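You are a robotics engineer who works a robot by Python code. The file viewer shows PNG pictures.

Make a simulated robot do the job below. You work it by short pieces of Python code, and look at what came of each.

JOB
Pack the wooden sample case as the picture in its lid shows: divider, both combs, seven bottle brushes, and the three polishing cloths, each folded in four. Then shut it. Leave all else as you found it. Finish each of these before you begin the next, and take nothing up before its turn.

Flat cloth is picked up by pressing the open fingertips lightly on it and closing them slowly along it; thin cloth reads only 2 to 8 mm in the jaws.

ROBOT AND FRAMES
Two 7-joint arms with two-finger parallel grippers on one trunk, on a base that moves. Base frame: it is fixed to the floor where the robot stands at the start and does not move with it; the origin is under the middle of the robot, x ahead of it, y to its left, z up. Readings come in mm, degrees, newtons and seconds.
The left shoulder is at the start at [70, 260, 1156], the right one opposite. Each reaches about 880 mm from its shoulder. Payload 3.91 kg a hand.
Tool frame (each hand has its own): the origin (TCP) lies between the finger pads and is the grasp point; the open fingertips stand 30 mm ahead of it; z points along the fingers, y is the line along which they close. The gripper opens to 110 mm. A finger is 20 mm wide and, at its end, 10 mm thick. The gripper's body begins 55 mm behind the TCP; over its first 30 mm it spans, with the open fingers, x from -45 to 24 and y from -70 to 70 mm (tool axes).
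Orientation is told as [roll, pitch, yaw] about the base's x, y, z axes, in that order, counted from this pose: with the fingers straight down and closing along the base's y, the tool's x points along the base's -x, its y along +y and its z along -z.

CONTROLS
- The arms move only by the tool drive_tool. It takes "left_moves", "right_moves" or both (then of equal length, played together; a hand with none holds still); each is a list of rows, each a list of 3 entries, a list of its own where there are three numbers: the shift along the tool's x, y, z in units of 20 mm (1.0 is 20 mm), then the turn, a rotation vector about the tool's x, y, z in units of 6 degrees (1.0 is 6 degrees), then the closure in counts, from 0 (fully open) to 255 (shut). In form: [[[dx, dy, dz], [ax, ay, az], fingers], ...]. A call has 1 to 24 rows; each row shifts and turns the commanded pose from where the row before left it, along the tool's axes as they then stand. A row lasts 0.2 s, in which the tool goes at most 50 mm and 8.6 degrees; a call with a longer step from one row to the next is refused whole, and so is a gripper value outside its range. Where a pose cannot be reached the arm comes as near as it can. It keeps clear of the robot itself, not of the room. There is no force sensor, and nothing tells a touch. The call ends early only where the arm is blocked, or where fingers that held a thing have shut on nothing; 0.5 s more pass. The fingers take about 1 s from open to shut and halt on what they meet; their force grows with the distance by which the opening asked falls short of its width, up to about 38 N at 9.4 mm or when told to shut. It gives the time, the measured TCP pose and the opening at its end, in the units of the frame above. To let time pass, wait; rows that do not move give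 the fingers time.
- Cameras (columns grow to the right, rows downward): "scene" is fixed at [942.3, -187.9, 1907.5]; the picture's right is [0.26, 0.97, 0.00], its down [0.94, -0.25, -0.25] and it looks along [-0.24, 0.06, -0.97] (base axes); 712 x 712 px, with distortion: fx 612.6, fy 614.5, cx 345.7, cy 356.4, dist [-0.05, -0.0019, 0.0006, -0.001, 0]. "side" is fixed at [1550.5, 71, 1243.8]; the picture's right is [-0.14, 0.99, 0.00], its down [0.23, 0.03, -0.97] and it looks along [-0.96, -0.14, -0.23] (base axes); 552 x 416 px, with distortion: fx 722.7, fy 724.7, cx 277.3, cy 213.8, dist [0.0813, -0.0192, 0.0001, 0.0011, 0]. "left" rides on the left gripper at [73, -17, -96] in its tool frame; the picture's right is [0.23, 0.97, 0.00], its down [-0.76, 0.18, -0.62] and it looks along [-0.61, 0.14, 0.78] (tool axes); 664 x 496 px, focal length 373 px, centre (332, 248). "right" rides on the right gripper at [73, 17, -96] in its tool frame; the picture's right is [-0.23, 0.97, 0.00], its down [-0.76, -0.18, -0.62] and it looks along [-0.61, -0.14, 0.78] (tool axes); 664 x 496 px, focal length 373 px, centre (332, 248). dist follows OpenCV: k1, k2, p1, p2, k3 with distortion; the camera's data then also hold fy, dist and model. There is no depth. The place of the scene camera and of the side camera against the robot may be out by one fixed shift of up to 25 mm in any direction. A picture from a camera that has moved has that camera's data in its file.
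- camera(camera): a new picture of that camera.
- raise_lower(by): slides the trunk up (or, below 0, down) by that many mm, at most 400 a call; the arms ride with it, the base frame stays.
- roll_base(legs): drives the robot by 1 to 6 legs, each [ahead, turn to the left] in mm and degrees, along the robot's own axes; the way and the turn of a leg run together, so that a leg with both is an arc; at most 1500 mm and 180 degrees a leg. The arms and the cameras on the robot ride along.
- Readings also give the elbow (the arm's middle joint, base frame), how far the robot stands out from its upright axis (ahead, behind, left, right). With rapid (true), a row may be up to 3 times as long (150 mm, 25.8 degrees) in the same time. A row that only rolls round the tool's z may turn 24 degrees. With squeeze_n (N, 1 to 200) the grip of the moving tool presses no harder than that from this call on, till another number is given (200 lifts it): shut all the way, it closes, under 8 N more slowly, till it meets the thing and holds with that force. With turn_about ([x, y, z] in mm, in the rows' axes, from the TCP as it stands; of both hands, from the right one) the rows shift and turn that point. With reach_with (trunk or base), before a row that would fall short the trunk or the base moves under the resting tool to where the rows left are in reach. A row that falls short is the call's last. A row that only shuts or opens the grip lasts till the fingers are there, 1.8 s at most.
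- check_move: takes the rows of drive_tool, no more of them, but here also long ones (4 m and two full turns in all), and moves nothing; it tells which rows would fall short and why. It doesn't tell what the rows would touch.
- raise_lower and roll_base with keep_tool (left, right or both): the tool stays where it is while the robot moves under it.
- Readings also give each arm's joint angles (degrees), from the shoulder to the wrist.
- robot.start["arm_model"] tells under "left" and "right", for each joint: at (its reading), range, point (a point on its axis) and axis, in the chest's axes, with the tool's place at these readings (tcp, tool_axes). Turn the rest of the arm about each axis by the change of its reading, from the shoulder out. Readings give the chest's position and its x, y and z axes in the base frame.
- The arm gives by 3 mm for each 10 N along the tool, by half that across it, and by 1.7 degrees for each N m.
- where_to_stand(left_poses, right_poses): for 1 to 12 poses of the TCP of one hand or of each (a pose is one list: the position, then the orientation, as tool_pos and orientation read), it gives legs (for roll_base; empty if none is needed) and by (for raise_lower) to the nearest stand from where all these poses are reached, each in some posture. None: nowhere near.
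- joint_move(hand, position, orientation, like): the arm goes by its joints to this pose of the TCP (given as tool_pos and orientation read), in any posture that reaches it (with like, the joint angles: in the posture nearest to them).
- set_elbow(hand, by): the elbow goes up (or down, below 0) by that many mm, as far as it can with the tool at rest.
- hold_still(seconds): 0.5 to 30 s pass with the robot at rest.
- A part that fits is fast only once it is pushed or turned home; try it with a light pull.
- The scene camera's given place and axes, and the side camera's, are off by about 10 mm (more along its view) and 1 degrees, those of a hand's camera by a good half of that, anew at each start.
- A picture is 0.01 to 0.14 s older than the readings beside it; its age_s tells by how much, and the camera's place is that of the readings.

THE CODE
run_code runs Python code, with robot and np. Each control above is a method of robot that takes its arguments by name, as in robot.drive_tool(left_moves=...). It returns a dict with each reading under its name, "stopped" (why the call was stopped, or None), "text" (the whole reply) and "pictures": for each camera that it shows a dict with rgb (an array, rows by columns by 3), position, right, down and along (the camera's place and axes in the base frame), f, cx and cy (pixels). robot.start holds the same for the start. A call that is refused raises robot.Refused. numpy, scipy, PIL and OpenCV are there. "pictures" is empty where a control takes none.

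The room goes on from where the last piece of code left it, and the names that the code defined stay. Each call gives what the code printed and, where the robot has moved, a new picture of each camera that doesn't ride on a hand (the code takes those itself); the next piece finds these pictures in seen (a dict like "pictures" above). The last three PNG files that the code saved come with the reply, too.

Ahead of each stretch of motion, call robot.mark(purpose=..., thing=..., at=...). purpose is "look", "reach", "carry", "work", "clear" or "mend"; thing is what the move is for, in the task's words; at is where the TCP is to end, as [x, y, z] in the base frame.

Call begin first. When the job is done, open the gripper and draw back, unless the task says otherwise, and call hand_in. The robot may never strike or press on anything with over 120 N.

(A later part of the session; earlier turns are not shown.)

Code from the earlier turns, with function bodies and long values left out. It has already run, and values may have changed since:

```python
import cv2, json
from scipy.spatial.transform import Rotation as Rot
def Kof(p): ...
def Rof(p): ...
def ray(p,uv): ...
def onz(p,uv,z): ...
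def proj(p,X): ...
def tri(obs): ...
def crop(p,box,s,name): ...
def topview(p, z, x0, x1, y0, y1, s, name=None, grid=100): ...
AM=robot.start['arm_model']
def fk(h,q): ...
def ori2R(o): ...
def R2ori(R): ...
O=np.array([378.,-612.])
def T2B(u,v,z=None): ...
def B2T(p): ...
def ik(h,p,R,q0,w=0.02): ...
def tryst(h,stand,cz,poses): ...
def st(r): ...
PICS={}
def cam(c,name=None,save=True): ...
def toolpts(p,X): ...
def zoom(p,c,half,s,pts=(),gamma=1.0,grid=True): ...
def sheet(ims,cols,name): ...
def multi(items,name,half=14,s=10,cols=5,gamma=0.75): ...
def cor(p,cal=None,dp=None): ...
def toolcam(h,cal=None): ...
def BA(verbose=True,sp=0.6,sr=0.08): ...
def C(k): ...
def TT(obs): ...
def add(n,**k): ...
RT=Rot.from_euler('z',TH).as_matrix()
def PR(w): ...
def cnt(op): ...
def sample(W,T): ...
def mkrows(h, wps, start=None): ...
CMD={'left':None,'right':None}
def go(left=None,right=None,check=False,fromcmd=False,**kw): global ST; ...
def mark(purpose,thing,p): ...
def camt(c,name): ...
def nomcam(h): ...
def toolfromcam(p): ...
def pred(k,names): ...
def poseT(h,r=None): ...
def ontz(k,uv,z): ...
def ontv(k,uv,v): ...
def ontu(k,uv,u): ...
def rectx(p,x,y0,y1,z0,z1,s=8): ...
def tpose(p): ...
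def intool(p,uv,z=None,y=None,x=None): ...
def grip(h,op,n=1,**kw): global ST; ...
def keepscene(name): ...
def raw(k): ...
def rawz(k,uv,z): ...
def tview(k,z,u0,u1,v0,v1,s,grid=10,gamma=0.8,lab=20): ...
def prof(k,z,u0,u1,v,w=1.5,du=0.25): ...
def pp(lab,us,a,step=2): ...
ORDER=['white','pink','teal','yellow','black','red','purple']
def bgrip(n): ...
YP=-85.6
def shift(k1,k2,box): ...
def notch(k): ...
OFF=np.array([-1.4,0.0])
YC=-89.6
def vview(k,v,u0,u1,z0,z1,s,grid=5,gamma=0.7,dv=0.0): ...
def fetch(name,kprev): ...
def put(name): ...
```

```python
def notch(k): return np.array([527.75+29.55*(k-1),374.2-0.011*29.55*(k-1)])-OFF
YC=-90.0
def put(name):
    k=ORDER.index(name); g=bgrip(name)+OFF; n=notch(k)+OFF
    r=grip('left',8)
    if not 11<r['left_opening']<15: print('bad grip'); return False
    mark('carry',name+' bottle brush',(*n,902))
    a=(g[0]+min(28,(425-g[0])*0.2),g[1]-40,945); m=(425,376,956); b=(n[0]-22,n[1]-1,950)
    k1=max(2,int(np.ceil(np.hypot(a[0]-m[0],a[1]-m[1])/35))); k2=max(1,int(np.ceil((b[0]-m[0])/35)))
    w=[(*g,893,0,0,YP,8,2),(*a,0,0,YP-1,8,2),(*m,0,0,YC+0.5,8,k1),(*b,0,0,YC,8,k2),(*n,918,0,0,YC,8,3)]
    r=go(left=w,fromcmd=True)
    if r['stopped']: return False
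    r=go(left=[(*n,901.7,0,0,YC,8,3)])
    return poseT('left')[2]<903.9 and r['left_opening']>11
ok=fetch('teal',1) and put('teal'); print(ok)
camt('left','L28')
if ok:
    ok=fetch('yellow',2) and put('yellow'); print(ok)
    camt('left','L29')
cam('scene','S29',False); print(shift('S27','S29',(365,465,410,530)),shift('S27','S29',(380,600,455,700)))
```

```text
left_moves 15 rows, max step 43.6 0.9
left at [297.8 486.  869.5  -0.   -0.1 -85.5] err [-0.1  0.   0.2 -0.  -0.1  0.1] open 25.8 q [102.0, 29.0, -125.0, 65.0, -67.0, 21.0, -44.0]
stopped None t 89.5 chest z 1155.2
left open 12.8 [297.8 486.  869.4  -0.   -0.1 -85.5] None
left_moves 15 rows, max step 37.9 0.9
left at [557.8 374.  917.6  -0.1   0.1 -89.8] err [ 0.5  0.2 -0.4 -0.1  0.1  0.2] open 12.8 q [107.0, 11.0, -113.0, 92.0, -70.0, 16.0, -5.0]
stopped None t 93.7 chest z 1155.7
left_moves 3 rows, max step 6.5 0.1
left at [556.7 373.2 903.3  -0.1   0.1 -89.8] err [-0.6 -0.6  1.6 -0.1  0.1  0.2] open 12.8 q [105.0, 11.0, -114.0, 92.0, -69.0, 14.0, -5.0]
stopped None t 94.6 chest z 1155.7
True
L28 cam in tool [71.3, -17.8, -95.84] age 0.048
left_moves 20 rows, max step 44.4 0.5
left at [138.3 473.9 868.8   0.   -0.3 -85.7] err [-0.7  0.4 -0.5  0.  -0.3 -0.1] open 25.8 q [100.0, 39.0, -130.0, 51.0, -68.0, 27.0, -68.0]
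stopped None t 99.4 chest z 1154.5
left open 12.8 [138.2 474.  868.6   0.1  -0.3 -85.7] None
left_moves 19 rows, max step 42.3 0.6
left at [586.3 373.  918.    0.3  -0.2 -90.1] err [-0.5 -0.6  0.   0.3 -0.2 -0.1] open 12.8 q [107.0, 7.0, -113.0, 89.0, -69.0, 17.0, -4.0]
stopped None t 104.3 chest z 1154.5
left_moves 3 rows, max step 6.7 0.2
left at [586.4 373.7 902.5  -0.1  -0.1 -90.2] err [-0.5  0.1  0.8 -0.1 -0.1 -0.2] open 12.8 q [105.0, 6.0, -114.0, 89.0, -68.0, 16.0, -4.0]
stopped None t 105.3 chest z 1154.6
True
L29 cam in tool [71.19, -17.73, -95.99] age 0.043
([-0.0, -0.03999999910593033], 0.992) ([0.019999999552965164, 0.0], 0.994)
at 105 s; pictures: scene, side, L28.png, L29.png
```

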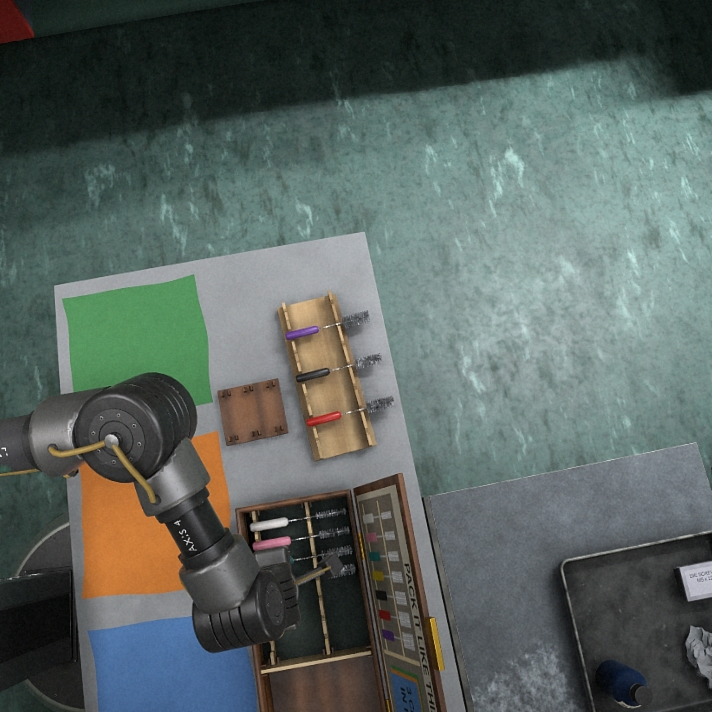

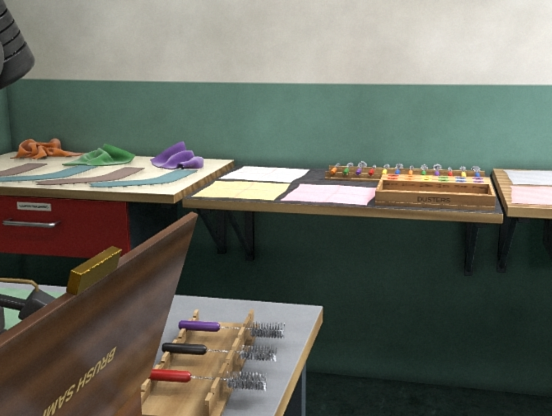

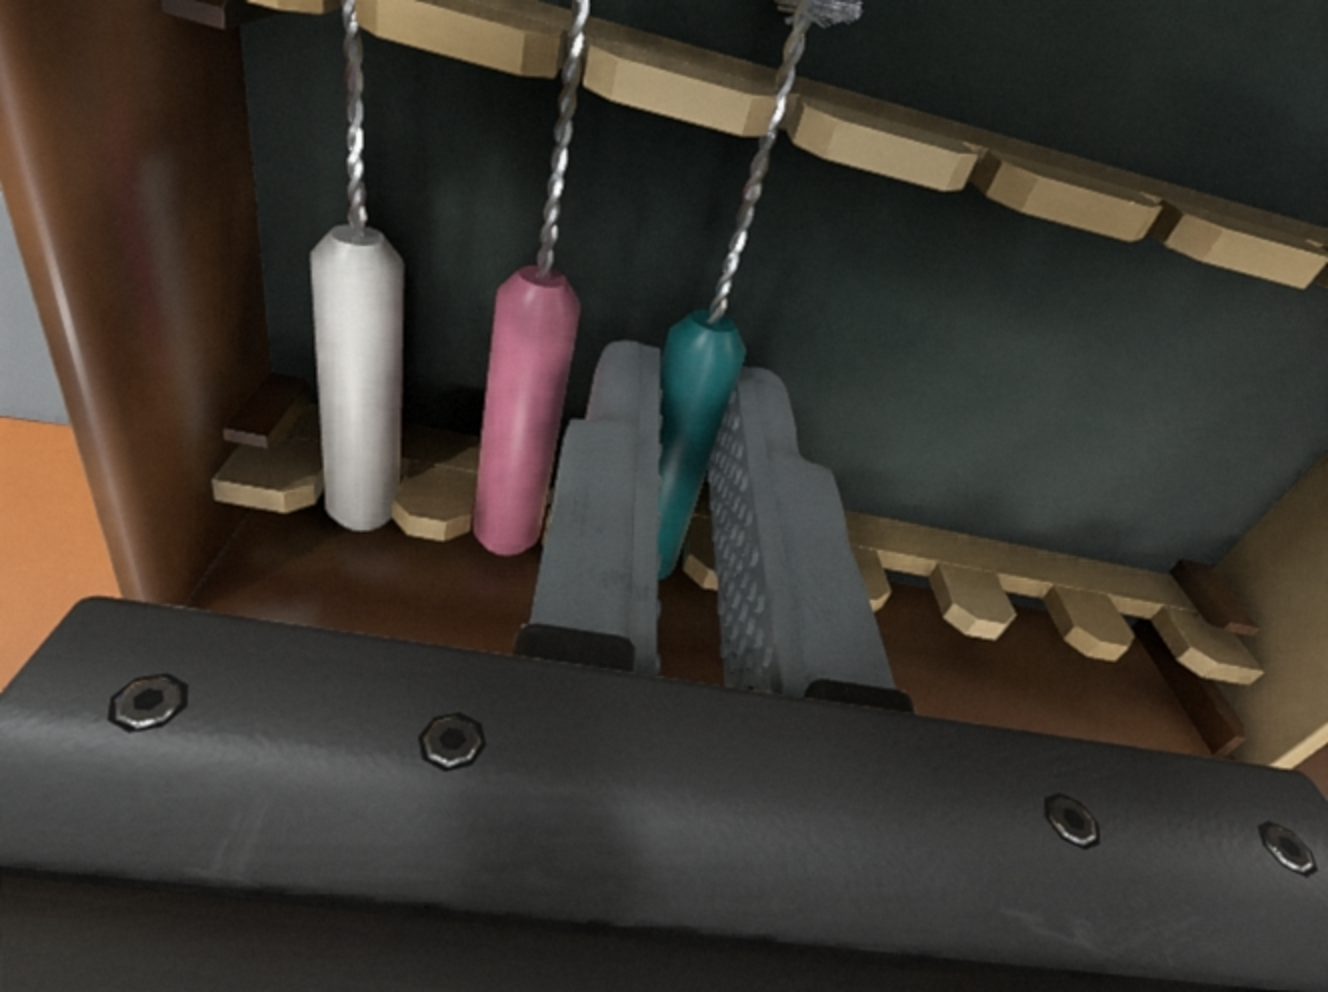

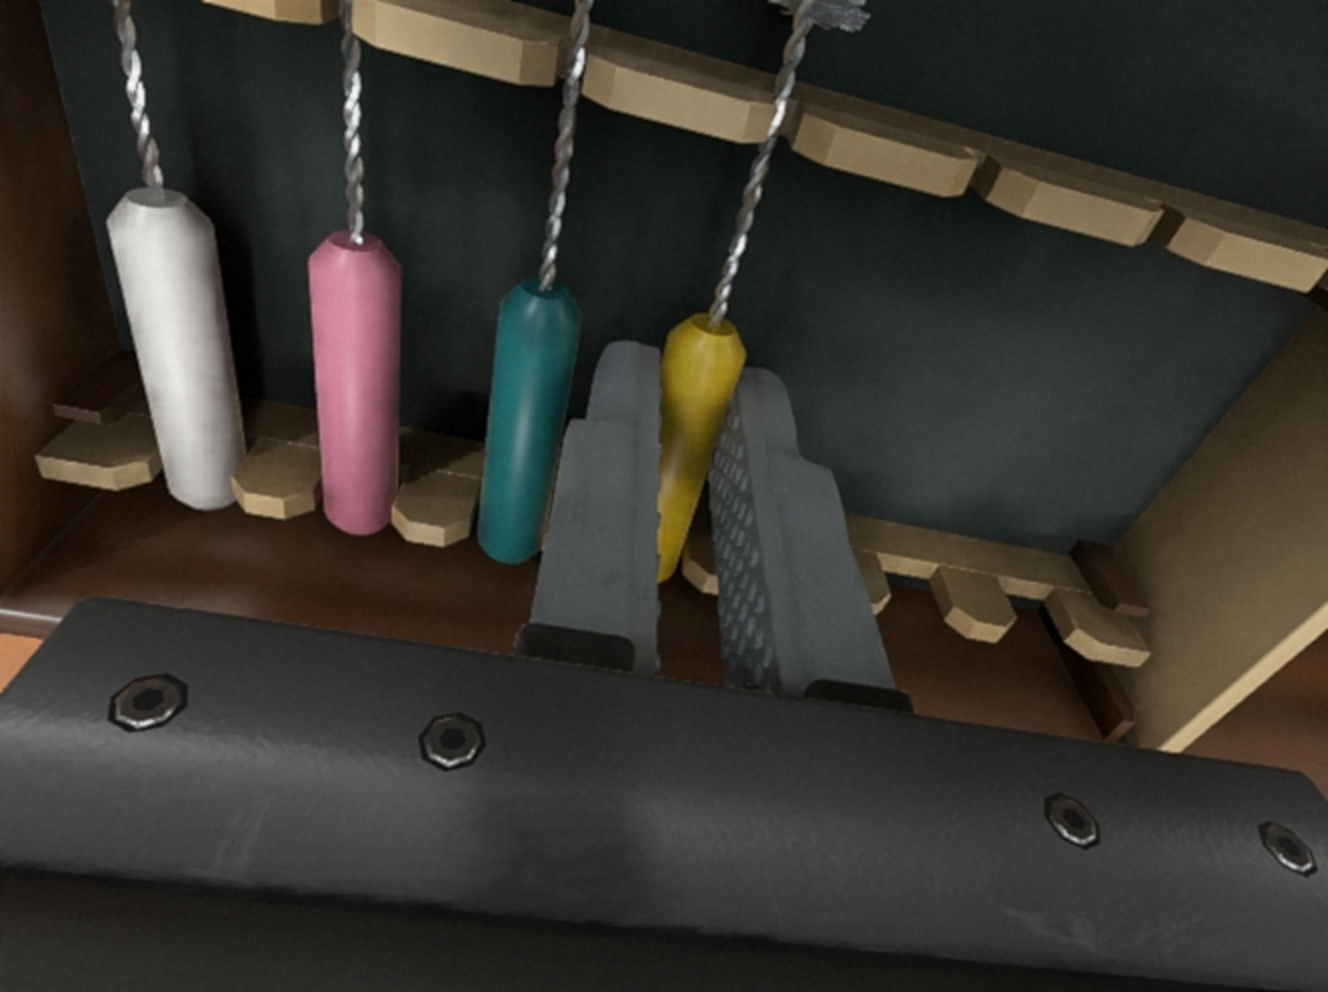

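```python
def fetch(name,kprev):
    n=CMD['left'][:2].copy(); g=bgrip(name)+OFF
    mark('clear',ORDER[kprev]+' bottle brush',(*n,930))
    w=[(*n,902.5,0,0,YC,19.5,1),(*n,903,0,0,YC,19.5,1),(n[0]-2,n[1],928,0,0,YC,19.5,2),(n[0]-28,n[1]+3,949,0,0,YC,22,1)]
    m=(435,400,950); a=(g[0]+14,g[1]-20,922)
    k1=max(2,int(np.ceil((n[0]-28-m[0])/38))); k2=max(2,int(np.ceil(np.hypot(a[0]-m[0],a[1]-m[1])/38)))
    w+=[(*m,0,0,YC+1.5,26,k1),(*a,0,0,YP-0.5,26,k2),(*g,892,0,0,YP,26,2),(*g,869.3,0,0,YP,26,2)]
    mark('reach',name+' bottle brush',(*g,869.3))
    r=go(left=w,fromcmd=True)
    e=poseT('left')[:3]-np.r_[g,869.3]
    return not r['stopped'] and abs(e[0])<3 and abs(e[2])<3
for i,nm in enumerate(['black','red','purple']):
    ok=fetch(nm,3+i) and put(nm); print(nm,ok)
    camt('left','L%d'%(30+i))
    if not ok: break
cam('scene','S32',False); print(shift('S27','S32',(365,465,410,530)),shift('S27','S32',(390,600,455,700)))
```

```text
left_moves 18 rows, max step 41.8 0.5
left at [257.3 483.9 870.2  -0.1  -0.1 -85.6] err [-0.7  0.9  1.  -0.1 -0.1  0. ] open 26.8 q [102.0, 32.0, -128.0, 64.0, -66.0, 23.0, -49.0]
stopped None t 109.6 chest z 1154.4
left open 12.8 [257.4 484.  871.   -0.1  -0.1 -85.6] None
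left_moves 17 rows, max step 40.8 0.7
left at [616.6 374.  918.   -0.2   0.1 -90. ] err [ 0.2  0.7  0.  -0.2  0.1  0. ] open 12.8 q [107.0, 2.0, -113.0, 85.0, -69.0, 18.0, -3.0]
stopped None t 114.2 chest z 1154.2
left_moves 3 rows, max step 6.7 0.1
left at [616.5 372.8 904.8  -0.2   0.1 -90. ] err [ 0.1 -0.5  3.1 -0.2  0.1  0. ] open 12.8 q [105.0, 2.0, -114.0, 85.0, -68.0, 17.0, -3.0]
stopped None t 115.1 chest z 1154.4
black False
L30 cam in tool [71.08, -17.7, -95.81] age 0.053
([0.019999999552965164, -0.03999999910593033], 0.988) ([0.009999999776482582, 0.019999999552965164], 0.995)
at 115 s; pictures: scene, side, L30.png
```

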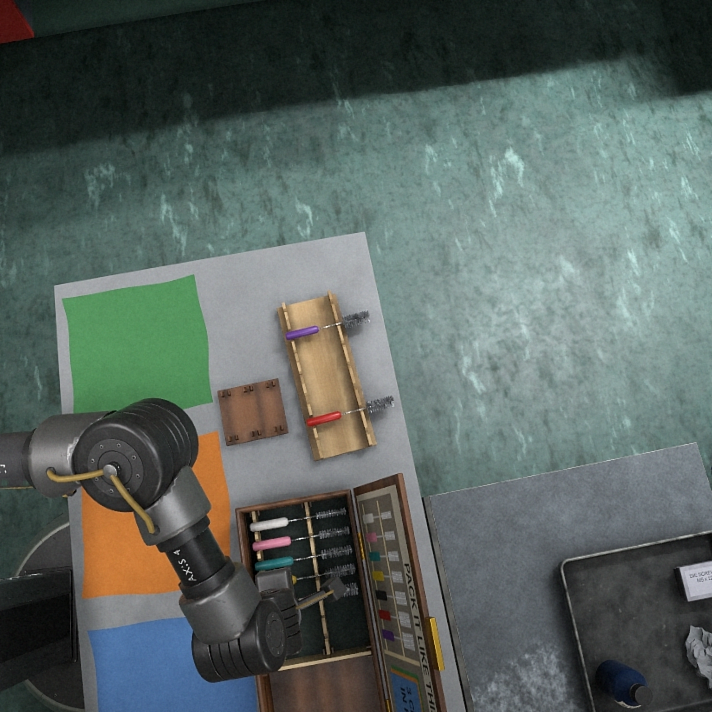

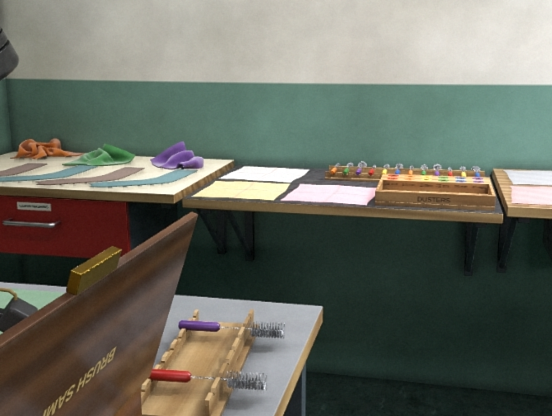

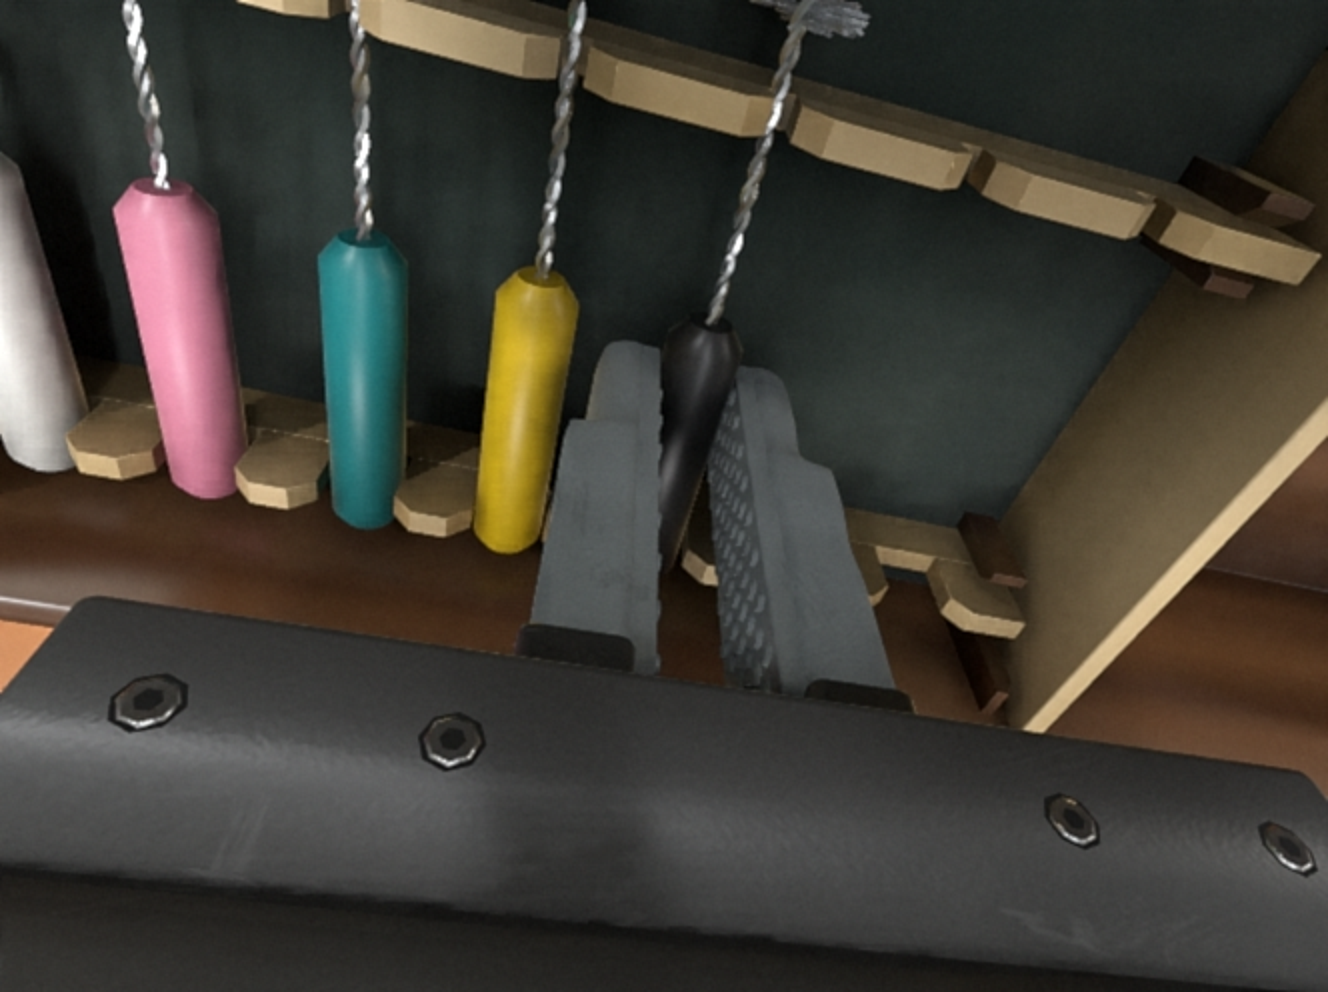

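```python
def put(name):
    k=ORDER.index(name); g=bgrip(name)+OFF; n=notch(k)+OFF
    r=grip('left',8); z0=poseT('left')[2]
    if not 11<r['left_opening']<15: print('bad grip'); return False
    mark('carry',name+' bottle brush',(*n,902))
    a=(g[0]+min(28,(425-g[0])*0.2),g[1]-40,946); m=(425,376,957); b=(n[0]-22,n[1]-1,950)
    k1=max(2,int(np.ceil(np.hypot(a[0]-m[0],a[1]-m[1])/35))); k2=max(1,int(np.ceil((b[0]-m[0])/35)))
    w=[(*g,893,0,0,YP,8,2),(*a,0,0,YP-1,8,2),(*m,0,0,YC+0.5,8,k1),(*b,0,0,YC,8,k2),(*n,918,0,0,YC,8,3)]
    r=go(left=w,fromcmd=True)
    if r['stopped']: return False
    r=go(left=[(*n,z0+32.6,0,0,YC,8,3)]); print('rise',poseT('left')[2]-z0)
    return poseT('left')[2]-z0<34.6 and r['left_opening']>11
for i,nm in enumerate(['red','purple']):
    ok=fetch(nm,4+i) and put(nm); print(nm,ok)
    camt('left','L%d'%(31+i))
    if not ok: break
cam('scene','S32',False); print(shift('S27','S32',(365,465,410,530)),shift('S27','S32',(395,600,455,700)))
```

```text
left_moves 17 rows, max step 43.8 1.0
left at [336.7 489.4 869.2  -0.2   0.2 -85.5] err [-0.7  0.1 -0.  -0.2  0.2  0.1] open 25.8 q [102.0, 25.0, -126.0, 66.0, -66.0, 22.0, -40.0]
stopped None t 119.2 chest z 1154.9
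left open 12.8 [336.8 489.5 869.   -0.2   0.2 -85.5] None
left_moves 16 rows, max step 40.8 1.2
left at [645.9 373.1 917.6  -0.2   0.1 -89.8] err [-0.   0.2 -0.4 -0.2  0.1  0.2] open 12.8 q [107.0, -3.0, -114.0, 80.0, -68.0, 20.0, -2.0]
stopped None t 123.5 chest z 1154.3
left_moves 3 rows, max step 6.5 0.1
left at [645.8 372.6 902.9   0.4   0.  -90.3] err [-0.1 -0.3  1.3  0.4 -0.  -0.3] open 12.8 q [105.0, -2.0, -114.0, 81.0, -67.0, 19.0, -3.0]
stopped None t 124.5 chest z 1154.4
rise 33.89999999999998
red True
L31 cam in tool [71.08, -17.6, -95.93] age 0.046
left_moves 21 rows, max step 43.3 0.4
left at [178.4 477.4 867.9   0.    0.  -85.9] err [-0.3  0.7 -1.4  0.   0.  -0.3] open 25.8 q [102.0, 37.0, -130.0, 57.0, -67.0, 25.0, -60.0]
stopped None t 129.6 chest z 1155.0
left open 12.8 [178.3 477.4 867.8   0.    0.  -85.9] None
left_moves 21 rows, max step 39.7 0.6
left at [675.2 371.8 918.2   0.   -0.1 -90.1] err [-0.3 -0.8  0.2  0.  -0.1 -0.1] open 12.8 q [107.0, -7.0, -115.0, 76.0, -67.0, 23.0, -2.0]
stopped None t 135.0 chest z 1155.2
left_moves 3 rows, max step 7.3 0.1
left at [676.1 372.9 901.8   0.   -0.1 -90.2] err [ 0.6  0.4  1.4  0.  -0.1 -0.2] open 12.8 q [105.0, -8.0, -116.0, 75.0, -66.0, 22.0, -3.0]
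stopped None t 135.9 chest z 1155.3
rise 34.0
purple True
L32 cam in tool [71.28, -17.67, -95.82] age 0.042
([0.09000000357627869, -0.07000000029802322], 0.975) ([0.009999999776482582, -0.009999999776482582], 0.996)
at 136 s; pictures: scene, side, L31.png, L32.png
```

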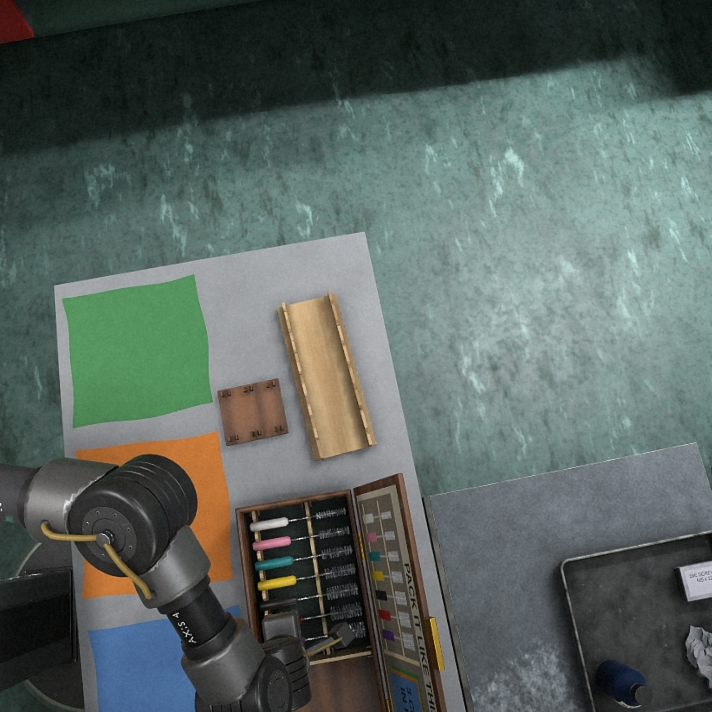

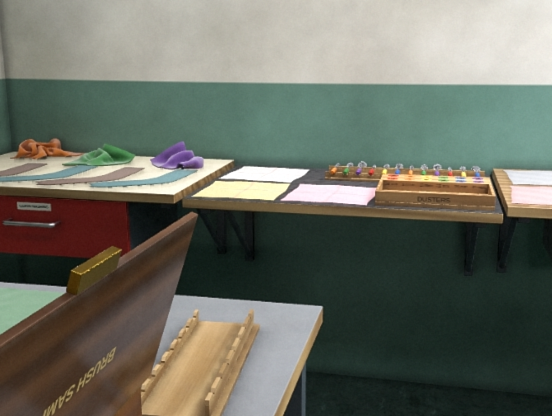

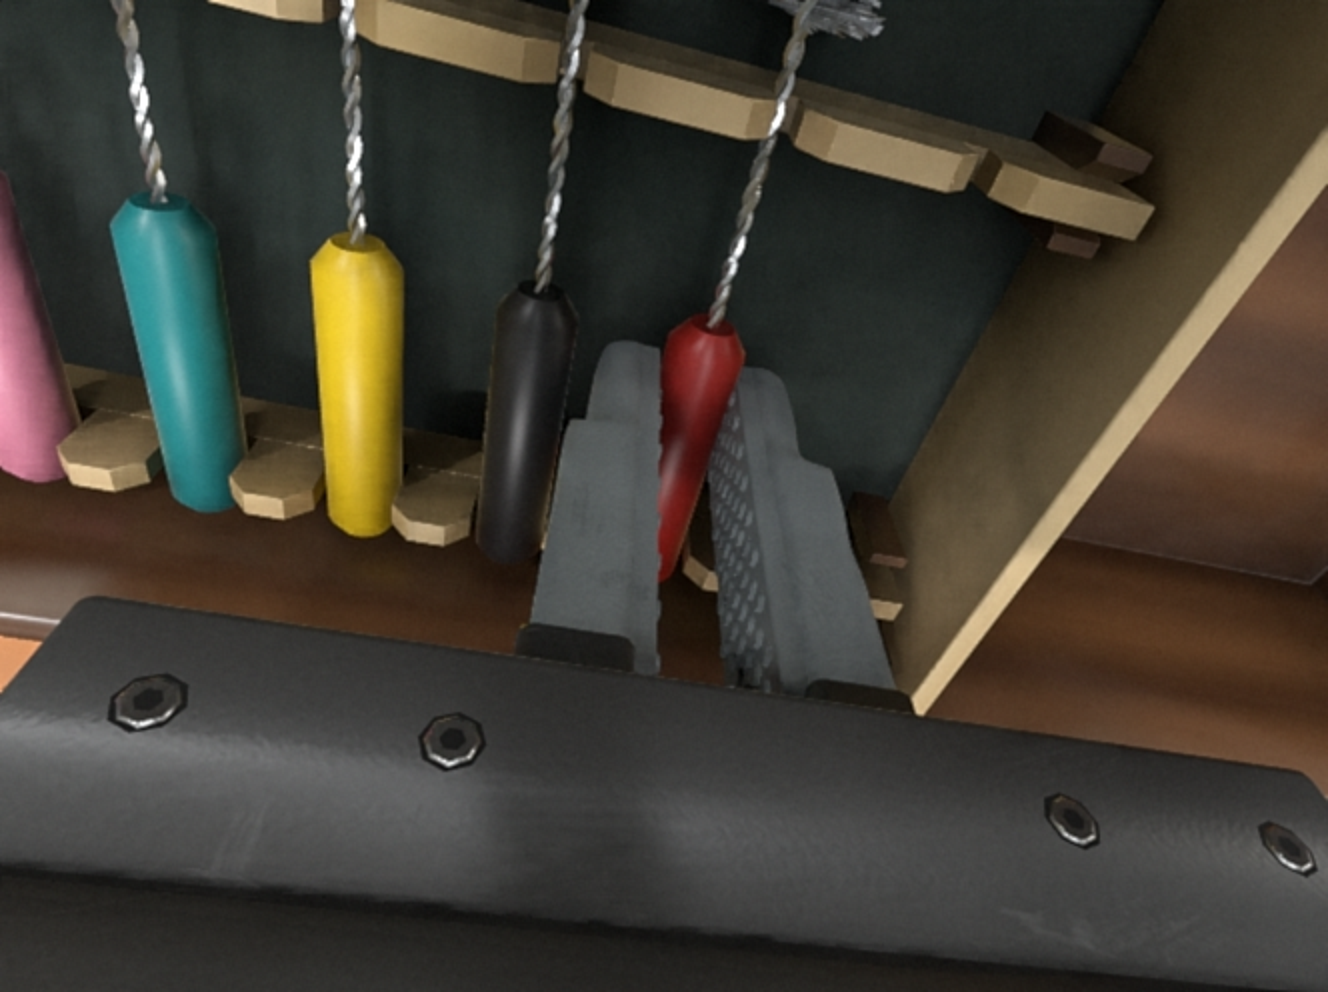

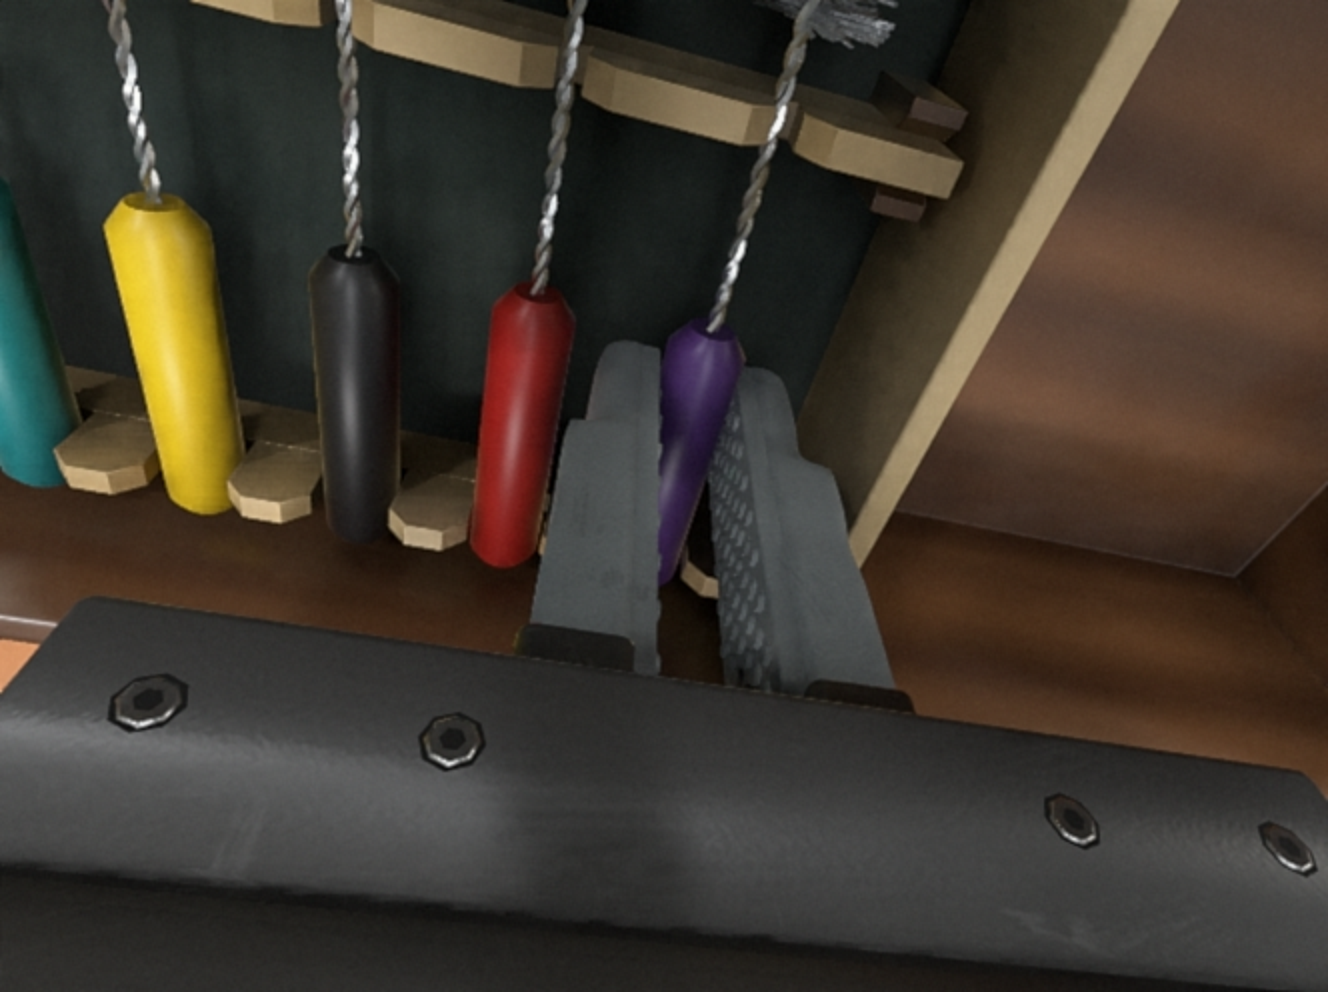

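```python
sheet([tview('S23',819,0,900,0,330,1.55,grid=50,lab=50),tview('R1',819,0,900,0,330,1.55,grid=50,lab=50)],1,'a.png')
def mask(im,col):
    h=cv2.cvtColor(im,cv2.COLOR_RGB2HSV).astype(int)
    lo,hi={'green':(48,80),'orange':(7,20),'blue':(98,116)}[col]
    return (h[...,0]>=lo)&(h[...,0]<=hi)&(h[...,1]>(130 if col=='orange' else 75))&(h[...,2]>(110 if col=='orange' else 70))
def outline(k,col,z,box,s=2):
    u0,u1,v0,v1=box; p=C(k)
    U,V=np.meshgrid(np.arange(u0,u1,1/s),np.arange(v0,v1,1/s))
    P=np.stack([U,V,np.full_like(U,z)],-1)@RT.T+np.r_[O,0]; uv=proj(p,P).astype(np.float32)
    im=cv2.remap(p['rgb'],uv[...,0],uv[...,1],cv2.INTER_LINEAR); m=mask(im,col).astype(np.uint8)
    m=cv2.morphologyEx(m,cv2.MORPH_OPEN,np.ones((3,3)))
    c=max(cv2.findContours(m,cv2.RETR_EXTERNAL,cv2.CHAIN_APPROX_NONE)[0],key=cv2.contourArea)[:,0]/s+[u0,v0]
    cs=[c[np.argmax(c@d)] for d in ([-1,-1],[-1,1],[1,1],[1,-1])]
    return c,np.array(cs),cv2.contourArea(c.astype(np.float32))
for k,col,box in (('S','green',(0,300,15,300)),('S','orange',(295,600,15,300)),('S','blue',(595,890,15,305)),('R1','blue',(595,890,15,305))):
    c,cs,A=outline(k,col,819,box); print(col,cs.tolist(),A)
    um=cs[:,0].mean(); print('  mid u',um,'v range',c[np.abs(c[:,0]-um)<1][:,1].min(),c[np.abs(c[:,0]-um)<1][:,1].max(), [(v,c[np.abs(c[:,1]-v)<1][:,0].min(),c[np.abs(c[:,1]-v)<1][:,0].max()) for v in (55,110,165,220,270)])
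def bestik(h,stand,cz,w,q0=None):
    u,v,hd=stand; Rc=Rot.from_euler('z',hd,degrees=True).as_matrix()
    p=Rc.T@(np.array(w[:3],float)-[u,v,cz]); R=Rc.T@ori2R(w[3:6]); lo,hi=np.array(AM[h]['range']).T
    best=None
    for j7 in ((-100,0,100) if q0 is None else (None,)):
        q=np.array([108,25,-120,90,-65,18,j7 or 0.]) if q0 is None else q0
        q,e=ik(h,p,R,q); m=np.minimum(q-lo,hi-q).min()
        if best is None or e<best[1]-0.5: best=(q,e,m)
    return best+(p,)
def seq(stand,cz,L,Rr):
    print('stand',stand,cz)
    for h,ws in (('left',L),('right',Rr)):
        q=None
        for w in ws:
            q,e,m,p=bestik(h,stand,cz,w,None); print(' ',h[0],w,'err',round(e,1),'q',q.round().astype(int).tolist(),'rel',p.round().tolist())
seq((622,-171,145),1155,[(148,52,847,0,0,-90),(148,52,975,0,0,-90),(275,52,850,-25,0,-90),(162,162,850,0,-10,0),(162,162,1060,0,-10,0)],[(148,272,847,0,0,-90),(148,272,975,0,0,-90),(275,272,850,-25,0,-90),(265,162,850,0,-10,180),(265,162,1060,0,-10,180)])
seq((622,-171,72),1155,[(738,420,1060,0,-10,0),(738,455,980,0,-10,0),(738,352,865,0,-10,0)],[(840,420,1060,0,-10,180),(840,455,980,0,-10,180),(840,352,865,0,-10,180)])
print(ori2R((0,-10,0))[:,2],ori2R((-25,0,-90))[:,2])
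```

```text
green [[30.0, 35.5], [25.0, 282.0], [269.0, 289.0], [273.5, 41.0]] 60415.0
  mid u 149.375 v range 43.0 294.0 [(55, np.float64(29.5), np.float64(273.0)), (110, np.float64(29.0), np.float64(274.0)), (165, np.float64(28.5), np.float64(279.0)), (220, np.float64(31.0), np.float64(276.0)), (270, np.float64(26.0), np.float64(271.0))]
orange [[317.0, 43.0], [326.0, 291.0], [569.5, 285.0], [560.5, 37.5]] 60674.375
  mid u 443.25 v range 45.5 296.0 [(55, np.float64(317.0), np.float64(561.5)), (110, np.float64(320.0), np.float64(566.0)), (165, np.float64(322.0), np.float64(573.5)), (220, np.float64(327.5), np.float64(572.5)), (270, np.float64(327.0), np.float64(571.0))]
blue [[614.0, 40.5], [614.5, 289.5], [778.0, 296.0], [737.5, 46.5]] 35226.125
  mid u 686.0 v range 48.0 294.5 [(55, np.float64(614.0), np.float64(739.0)), (110, np.float64(615.0), np.float64(747.5)), (165, np.float64(615.0), np.float64(756.5)), (220, np.float64(619.0), np.float64(765.5)), (270, np.float64(616.0), np.float64(774.0))]
blue [[614.5, 84.5], [644.5, 290.0], [860.5, 292.0], [860.0, 42.5]] 56458.25
  mid u 744.875 v range 58.0 298.5 [(55, np.float64(756.0), np.float64(859.5)), (110, np.float64(614.5), np.float64(861.5)), (165, np.float64(615.0), np.float64(867.0)), (220, np.float64(618.5), np.float64(865.5)), (270, np.float64(644.5), np.float64(861.5))]
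stand (622, -171, 145) 1155
  l (148, 52, 847, 0, 0, -90) err 0.0 q [99, 10, -114, 95, -67, 7, -61] rel [516.0, 89.0, -308.0]
  l (148, 52, 975, 0, 0, -90) err 0.0 q [113, 11, -109, 98, -73, 20, -59] rel [516.0, 89.0, -180.0]
  l (275, 52, 850, -25, 0, -90) err 0.0 q [103, -18, -117, 112, -80, -7, -17] rel [412.0, 16.0, -305.0]
  l (162, 162, 850, 0, -10, 0) err 0.0 q [89, -6, -101, 53, -80, 16, 5] rel [568.0, -9.0, -305.0]
  l (162, 162, 1060, 0, -10, 0) err 0.0 q [117, -10, -113, 54, -83, 47, 6] rel [568.0, -9.0, -95.0]
  r (148, 272, 847, 0, 0, -90) err 0.0 q [90, -1, -103, 44, -81, 9, 11] rel [642.0, -91.0, -308.0]
  r (148, 272, 975, 0, 0, -90) err 0.0 q [106, -2, -112, 49, -83, 27, 15] rel [642.0, -91.0, -180.0]
  r (275, 272, 850, -25, 0, -90) err 0.0 q [91, 35, -105, 113, -57, -21, 38] rel [538.0, -164.0, -305.0]
  r (265, 162, 850, 0, -10, 180) err 0.0 q [94, 14, -105, 108, -70, -9, 149] rel [483.0, -68.0, -305.0]
  r (265, 162, 1060, 0, -10, 180) err 0.0 q [119, 15, -96, 109, -77, 18, 152] rel [483.0, -68.0, -95.0]
stand (622, -171, 72) 1155
  l (738, 420, 1060, 0, -10, 0) err 0.0 q [113, 10, -99, 73, -81, 25, 83] rel [598.0, 72.0, -95.0]
  l (738, 455, 980, 0, -10, 0) err 0.0 q [104, 9, -102, 66, -77, 19, 77] rel [631.0, 83.0, -175.0]
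  l (738, 352, 865, 0, -10, 0) err 0.0 q [94, 13, -103, 93, -68, 2, 99] rel [533.0, 51.0, -290.0]
  r (840, 420, 1060, 0, -10, 180) err 0.0 q [114, -10, -119, 39, -83, 49, 29] rel [629.0, -25.0, -95.0]
  r (840, 455, 980, 0, -10, 180) err 0.1 q [104, -17, -137, 27, -68, 60, 34] rel [663.0, -14.0, -175.0]
  r (840, 352, 865, 0, -10, 180) err 0.0 q [89, 8, -94, 75, -78, 7, 49] rel [565.0, -46.0, -290.0]
[ 0.2  0.  -1. ] [-0.4 -0.  -0.9]
at 136 s; pictures: a.png
```

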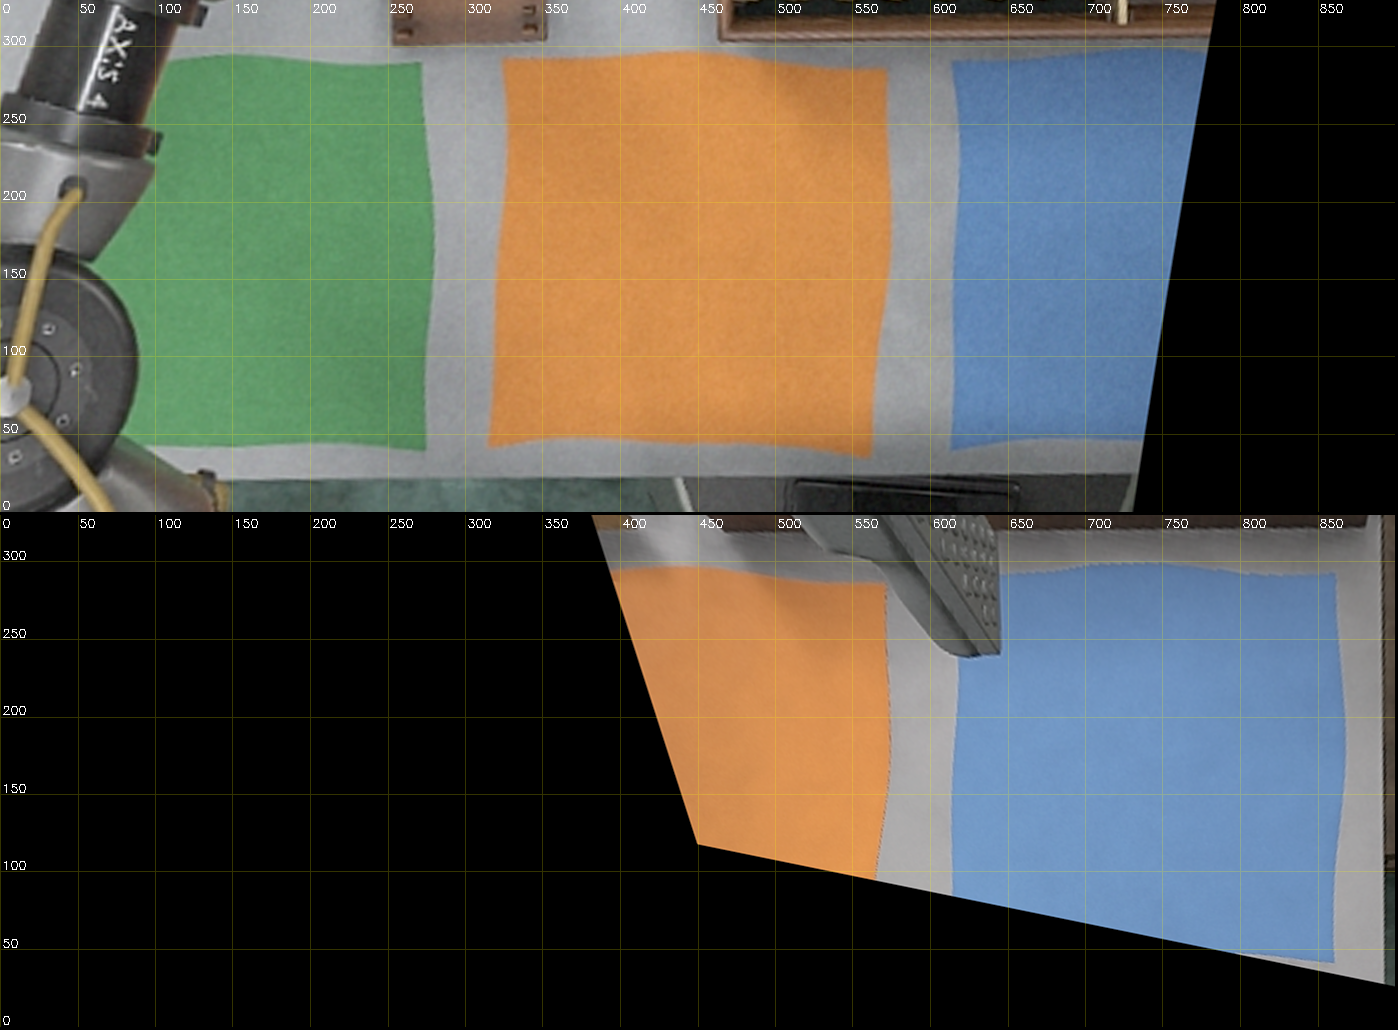

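```python
def edgeu(k,z,u0,u1,vs,ch):
    out=[]
    for v in vs:
        us,a=prof(k,z,u0,u1,v,0.3,0.1); s=a[:,ch[0]]-a[:,ch[1]]; mid=(s[:10].mean()+s[-10:].mean())/2
        i=np.argmax(s>mid); out.append(us[i-1]+0.1*(mid-s[i-1])/(s[i]-s[i-1]))
    return np.array(out)
vs=np.arange(170,290,3.); e=edgeu('L13',819,316,338,vs,(0,2)); print(np.round(np.diff(e)*10).astype(int).tolist())
vs=np.arange(185,288,3.); e=edgeu('L21',819,606,628,vs,(2,0)); print(np.round(np.diff(e)*10).astype(int).tolist())
sheet([zoom(PICS['L19'],(175,200),30,12),zoom(PICS['L5'],(60,20),30,12)],2,'a.png')
```

```text
code62:6: RuntimeWarning: invalid value encountered in scalar divide
  i=np.argmax(s>mid); out.append(us[i-1]+0.1*(mid-s[i-1])/(s[i]-s[i-1]))
code62:8: RuntimeWarning: invalid value encountered in cast
  vs=np.arange(170,290,3.); e=edgeu('L13',819,316,338,vs,(0,2)); print(np.round(np.diff(e)*10).astype(int).tolist())
[-9223372036854775808, -9223372036854775808, -9223372036854775808, -115, -24, 4, 3, 3, 3, 4, 3, 3, 3, 3, 2, 3, 3, 2, 2, 1, 1, 0, 0, 0, 0, -1, 0, -1, -2, -2, -2, -2, -2, -2, -3, -3, -3, -3, -3]
[2, 2, 3, 2, 2, 2, 2, 2, 1, 1, 1, 1, 1, 0, 0, -1, 0, -1, -1, -1, -1, -2, -2, -4, -3, -4, -4, -5, -3, -4, -3, -4, -3, -3]
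at 136 s; pictures: a.png
```

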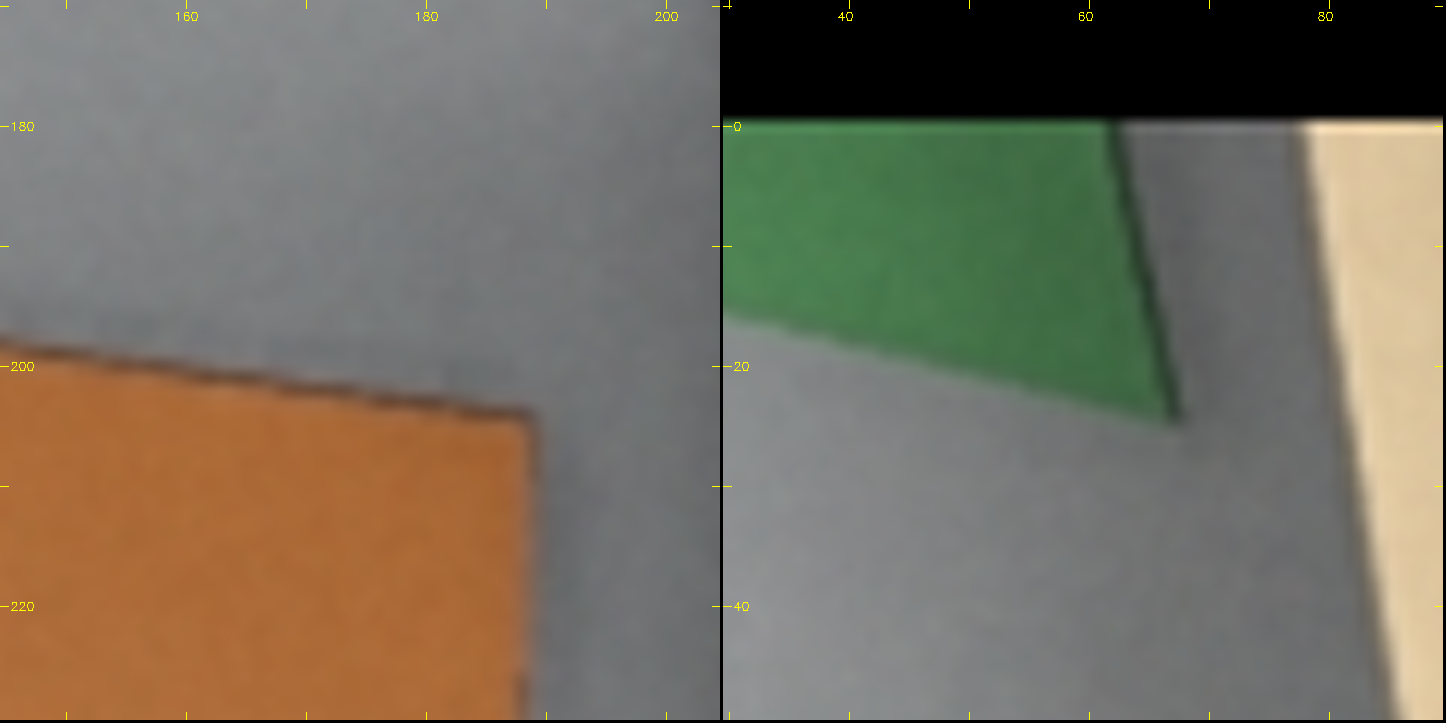

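```python
n=CMD['left'][:2].copy(); CMD['right']=poseT('right')
mark('clear','purple bottle brush',(660,340,975))
r=go(left=[(*n,902,0,0,YC,19,1),(*n,902.5,0,0,YC,19,1),(n[0]-1,n[1],930,0,0,YC,19,2),(665,350,968,0,0,YC-8,30,2),(660,330,978,0,0,YC-20,40,2)],
     right=[(815,205,1160,0,0,32,80,8)],fromcmd=True)
camt('left','L33')
mark('reach','green polishing cloth',(151,57,848))
r=robot.roll_base(legs=[[0,55]]); ST=r; st(r); CMD['left']=poseT('left');CMD['right']=poseT('right'); print(CMD)
cam('scene','S34',False); cam('left','L34'); 
sheet([tview('S34',878,450,760,300,520,4.4,gamma=0.7)],1,'a.png')
```

```text
left_moves 8 rows, max step 23.1 6.6
right_moves 8 rows, max step 10.3 8.4
left at [ 660.1  330.3  977.8    0.2    0.3 -110.1] err [ 0.1  0.3 -0.2  0.2  0.3 -0.1] open 39.8 q [116.0, -3.0, -112.0, 90.0, -67.0, 25.0, -13.0]
right at [ 815.   205.4 1159.5    0.     0.1   31.8] err [-0.   0.4 -0.5  0.   0.1 -0.2] open 79.0 q [145.0, 26.0, -107.0, 122.0, -70.0, 46.0, -119.0]
stopped None t 138.2 chest z 1154.9
L33 cam in tool [70.84, -17.18, -95.89] age 0.044
None | t 141.2
left [627.8, -476.5, 977.5] [0.2, 0.2, -60.5] 39.8 [115.5, -2.5, -111.5, 90.7, -66.7, 25.0, -12.5] [536.0, -696.0, 1307.0]
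right [823.7, -439.5, 1159.6] [-0.1, 0.1, 81.4] 79.0 [144.8, 26.3, -107.0, 122.2, -69.9, 45.7, -119.0] [1062.0, -349.0, 1438.0]
base [983.5, -834.1, 135.9] table [ 621.7 -171.7] 140.6 chest [983.0, -831.3, 1154.9] [600.0, 280.0, 320.0, 470.0]
{'left': array([237.3, 154. , 977.5,   0.2,   0.2, -55.8]), 'right': array([ 429.7,  207.7, 1159.5,   -0.1,    0.1,   86.1])}
at 141 s; pictures: scene, side, L33.png, L34.png, a.png
```

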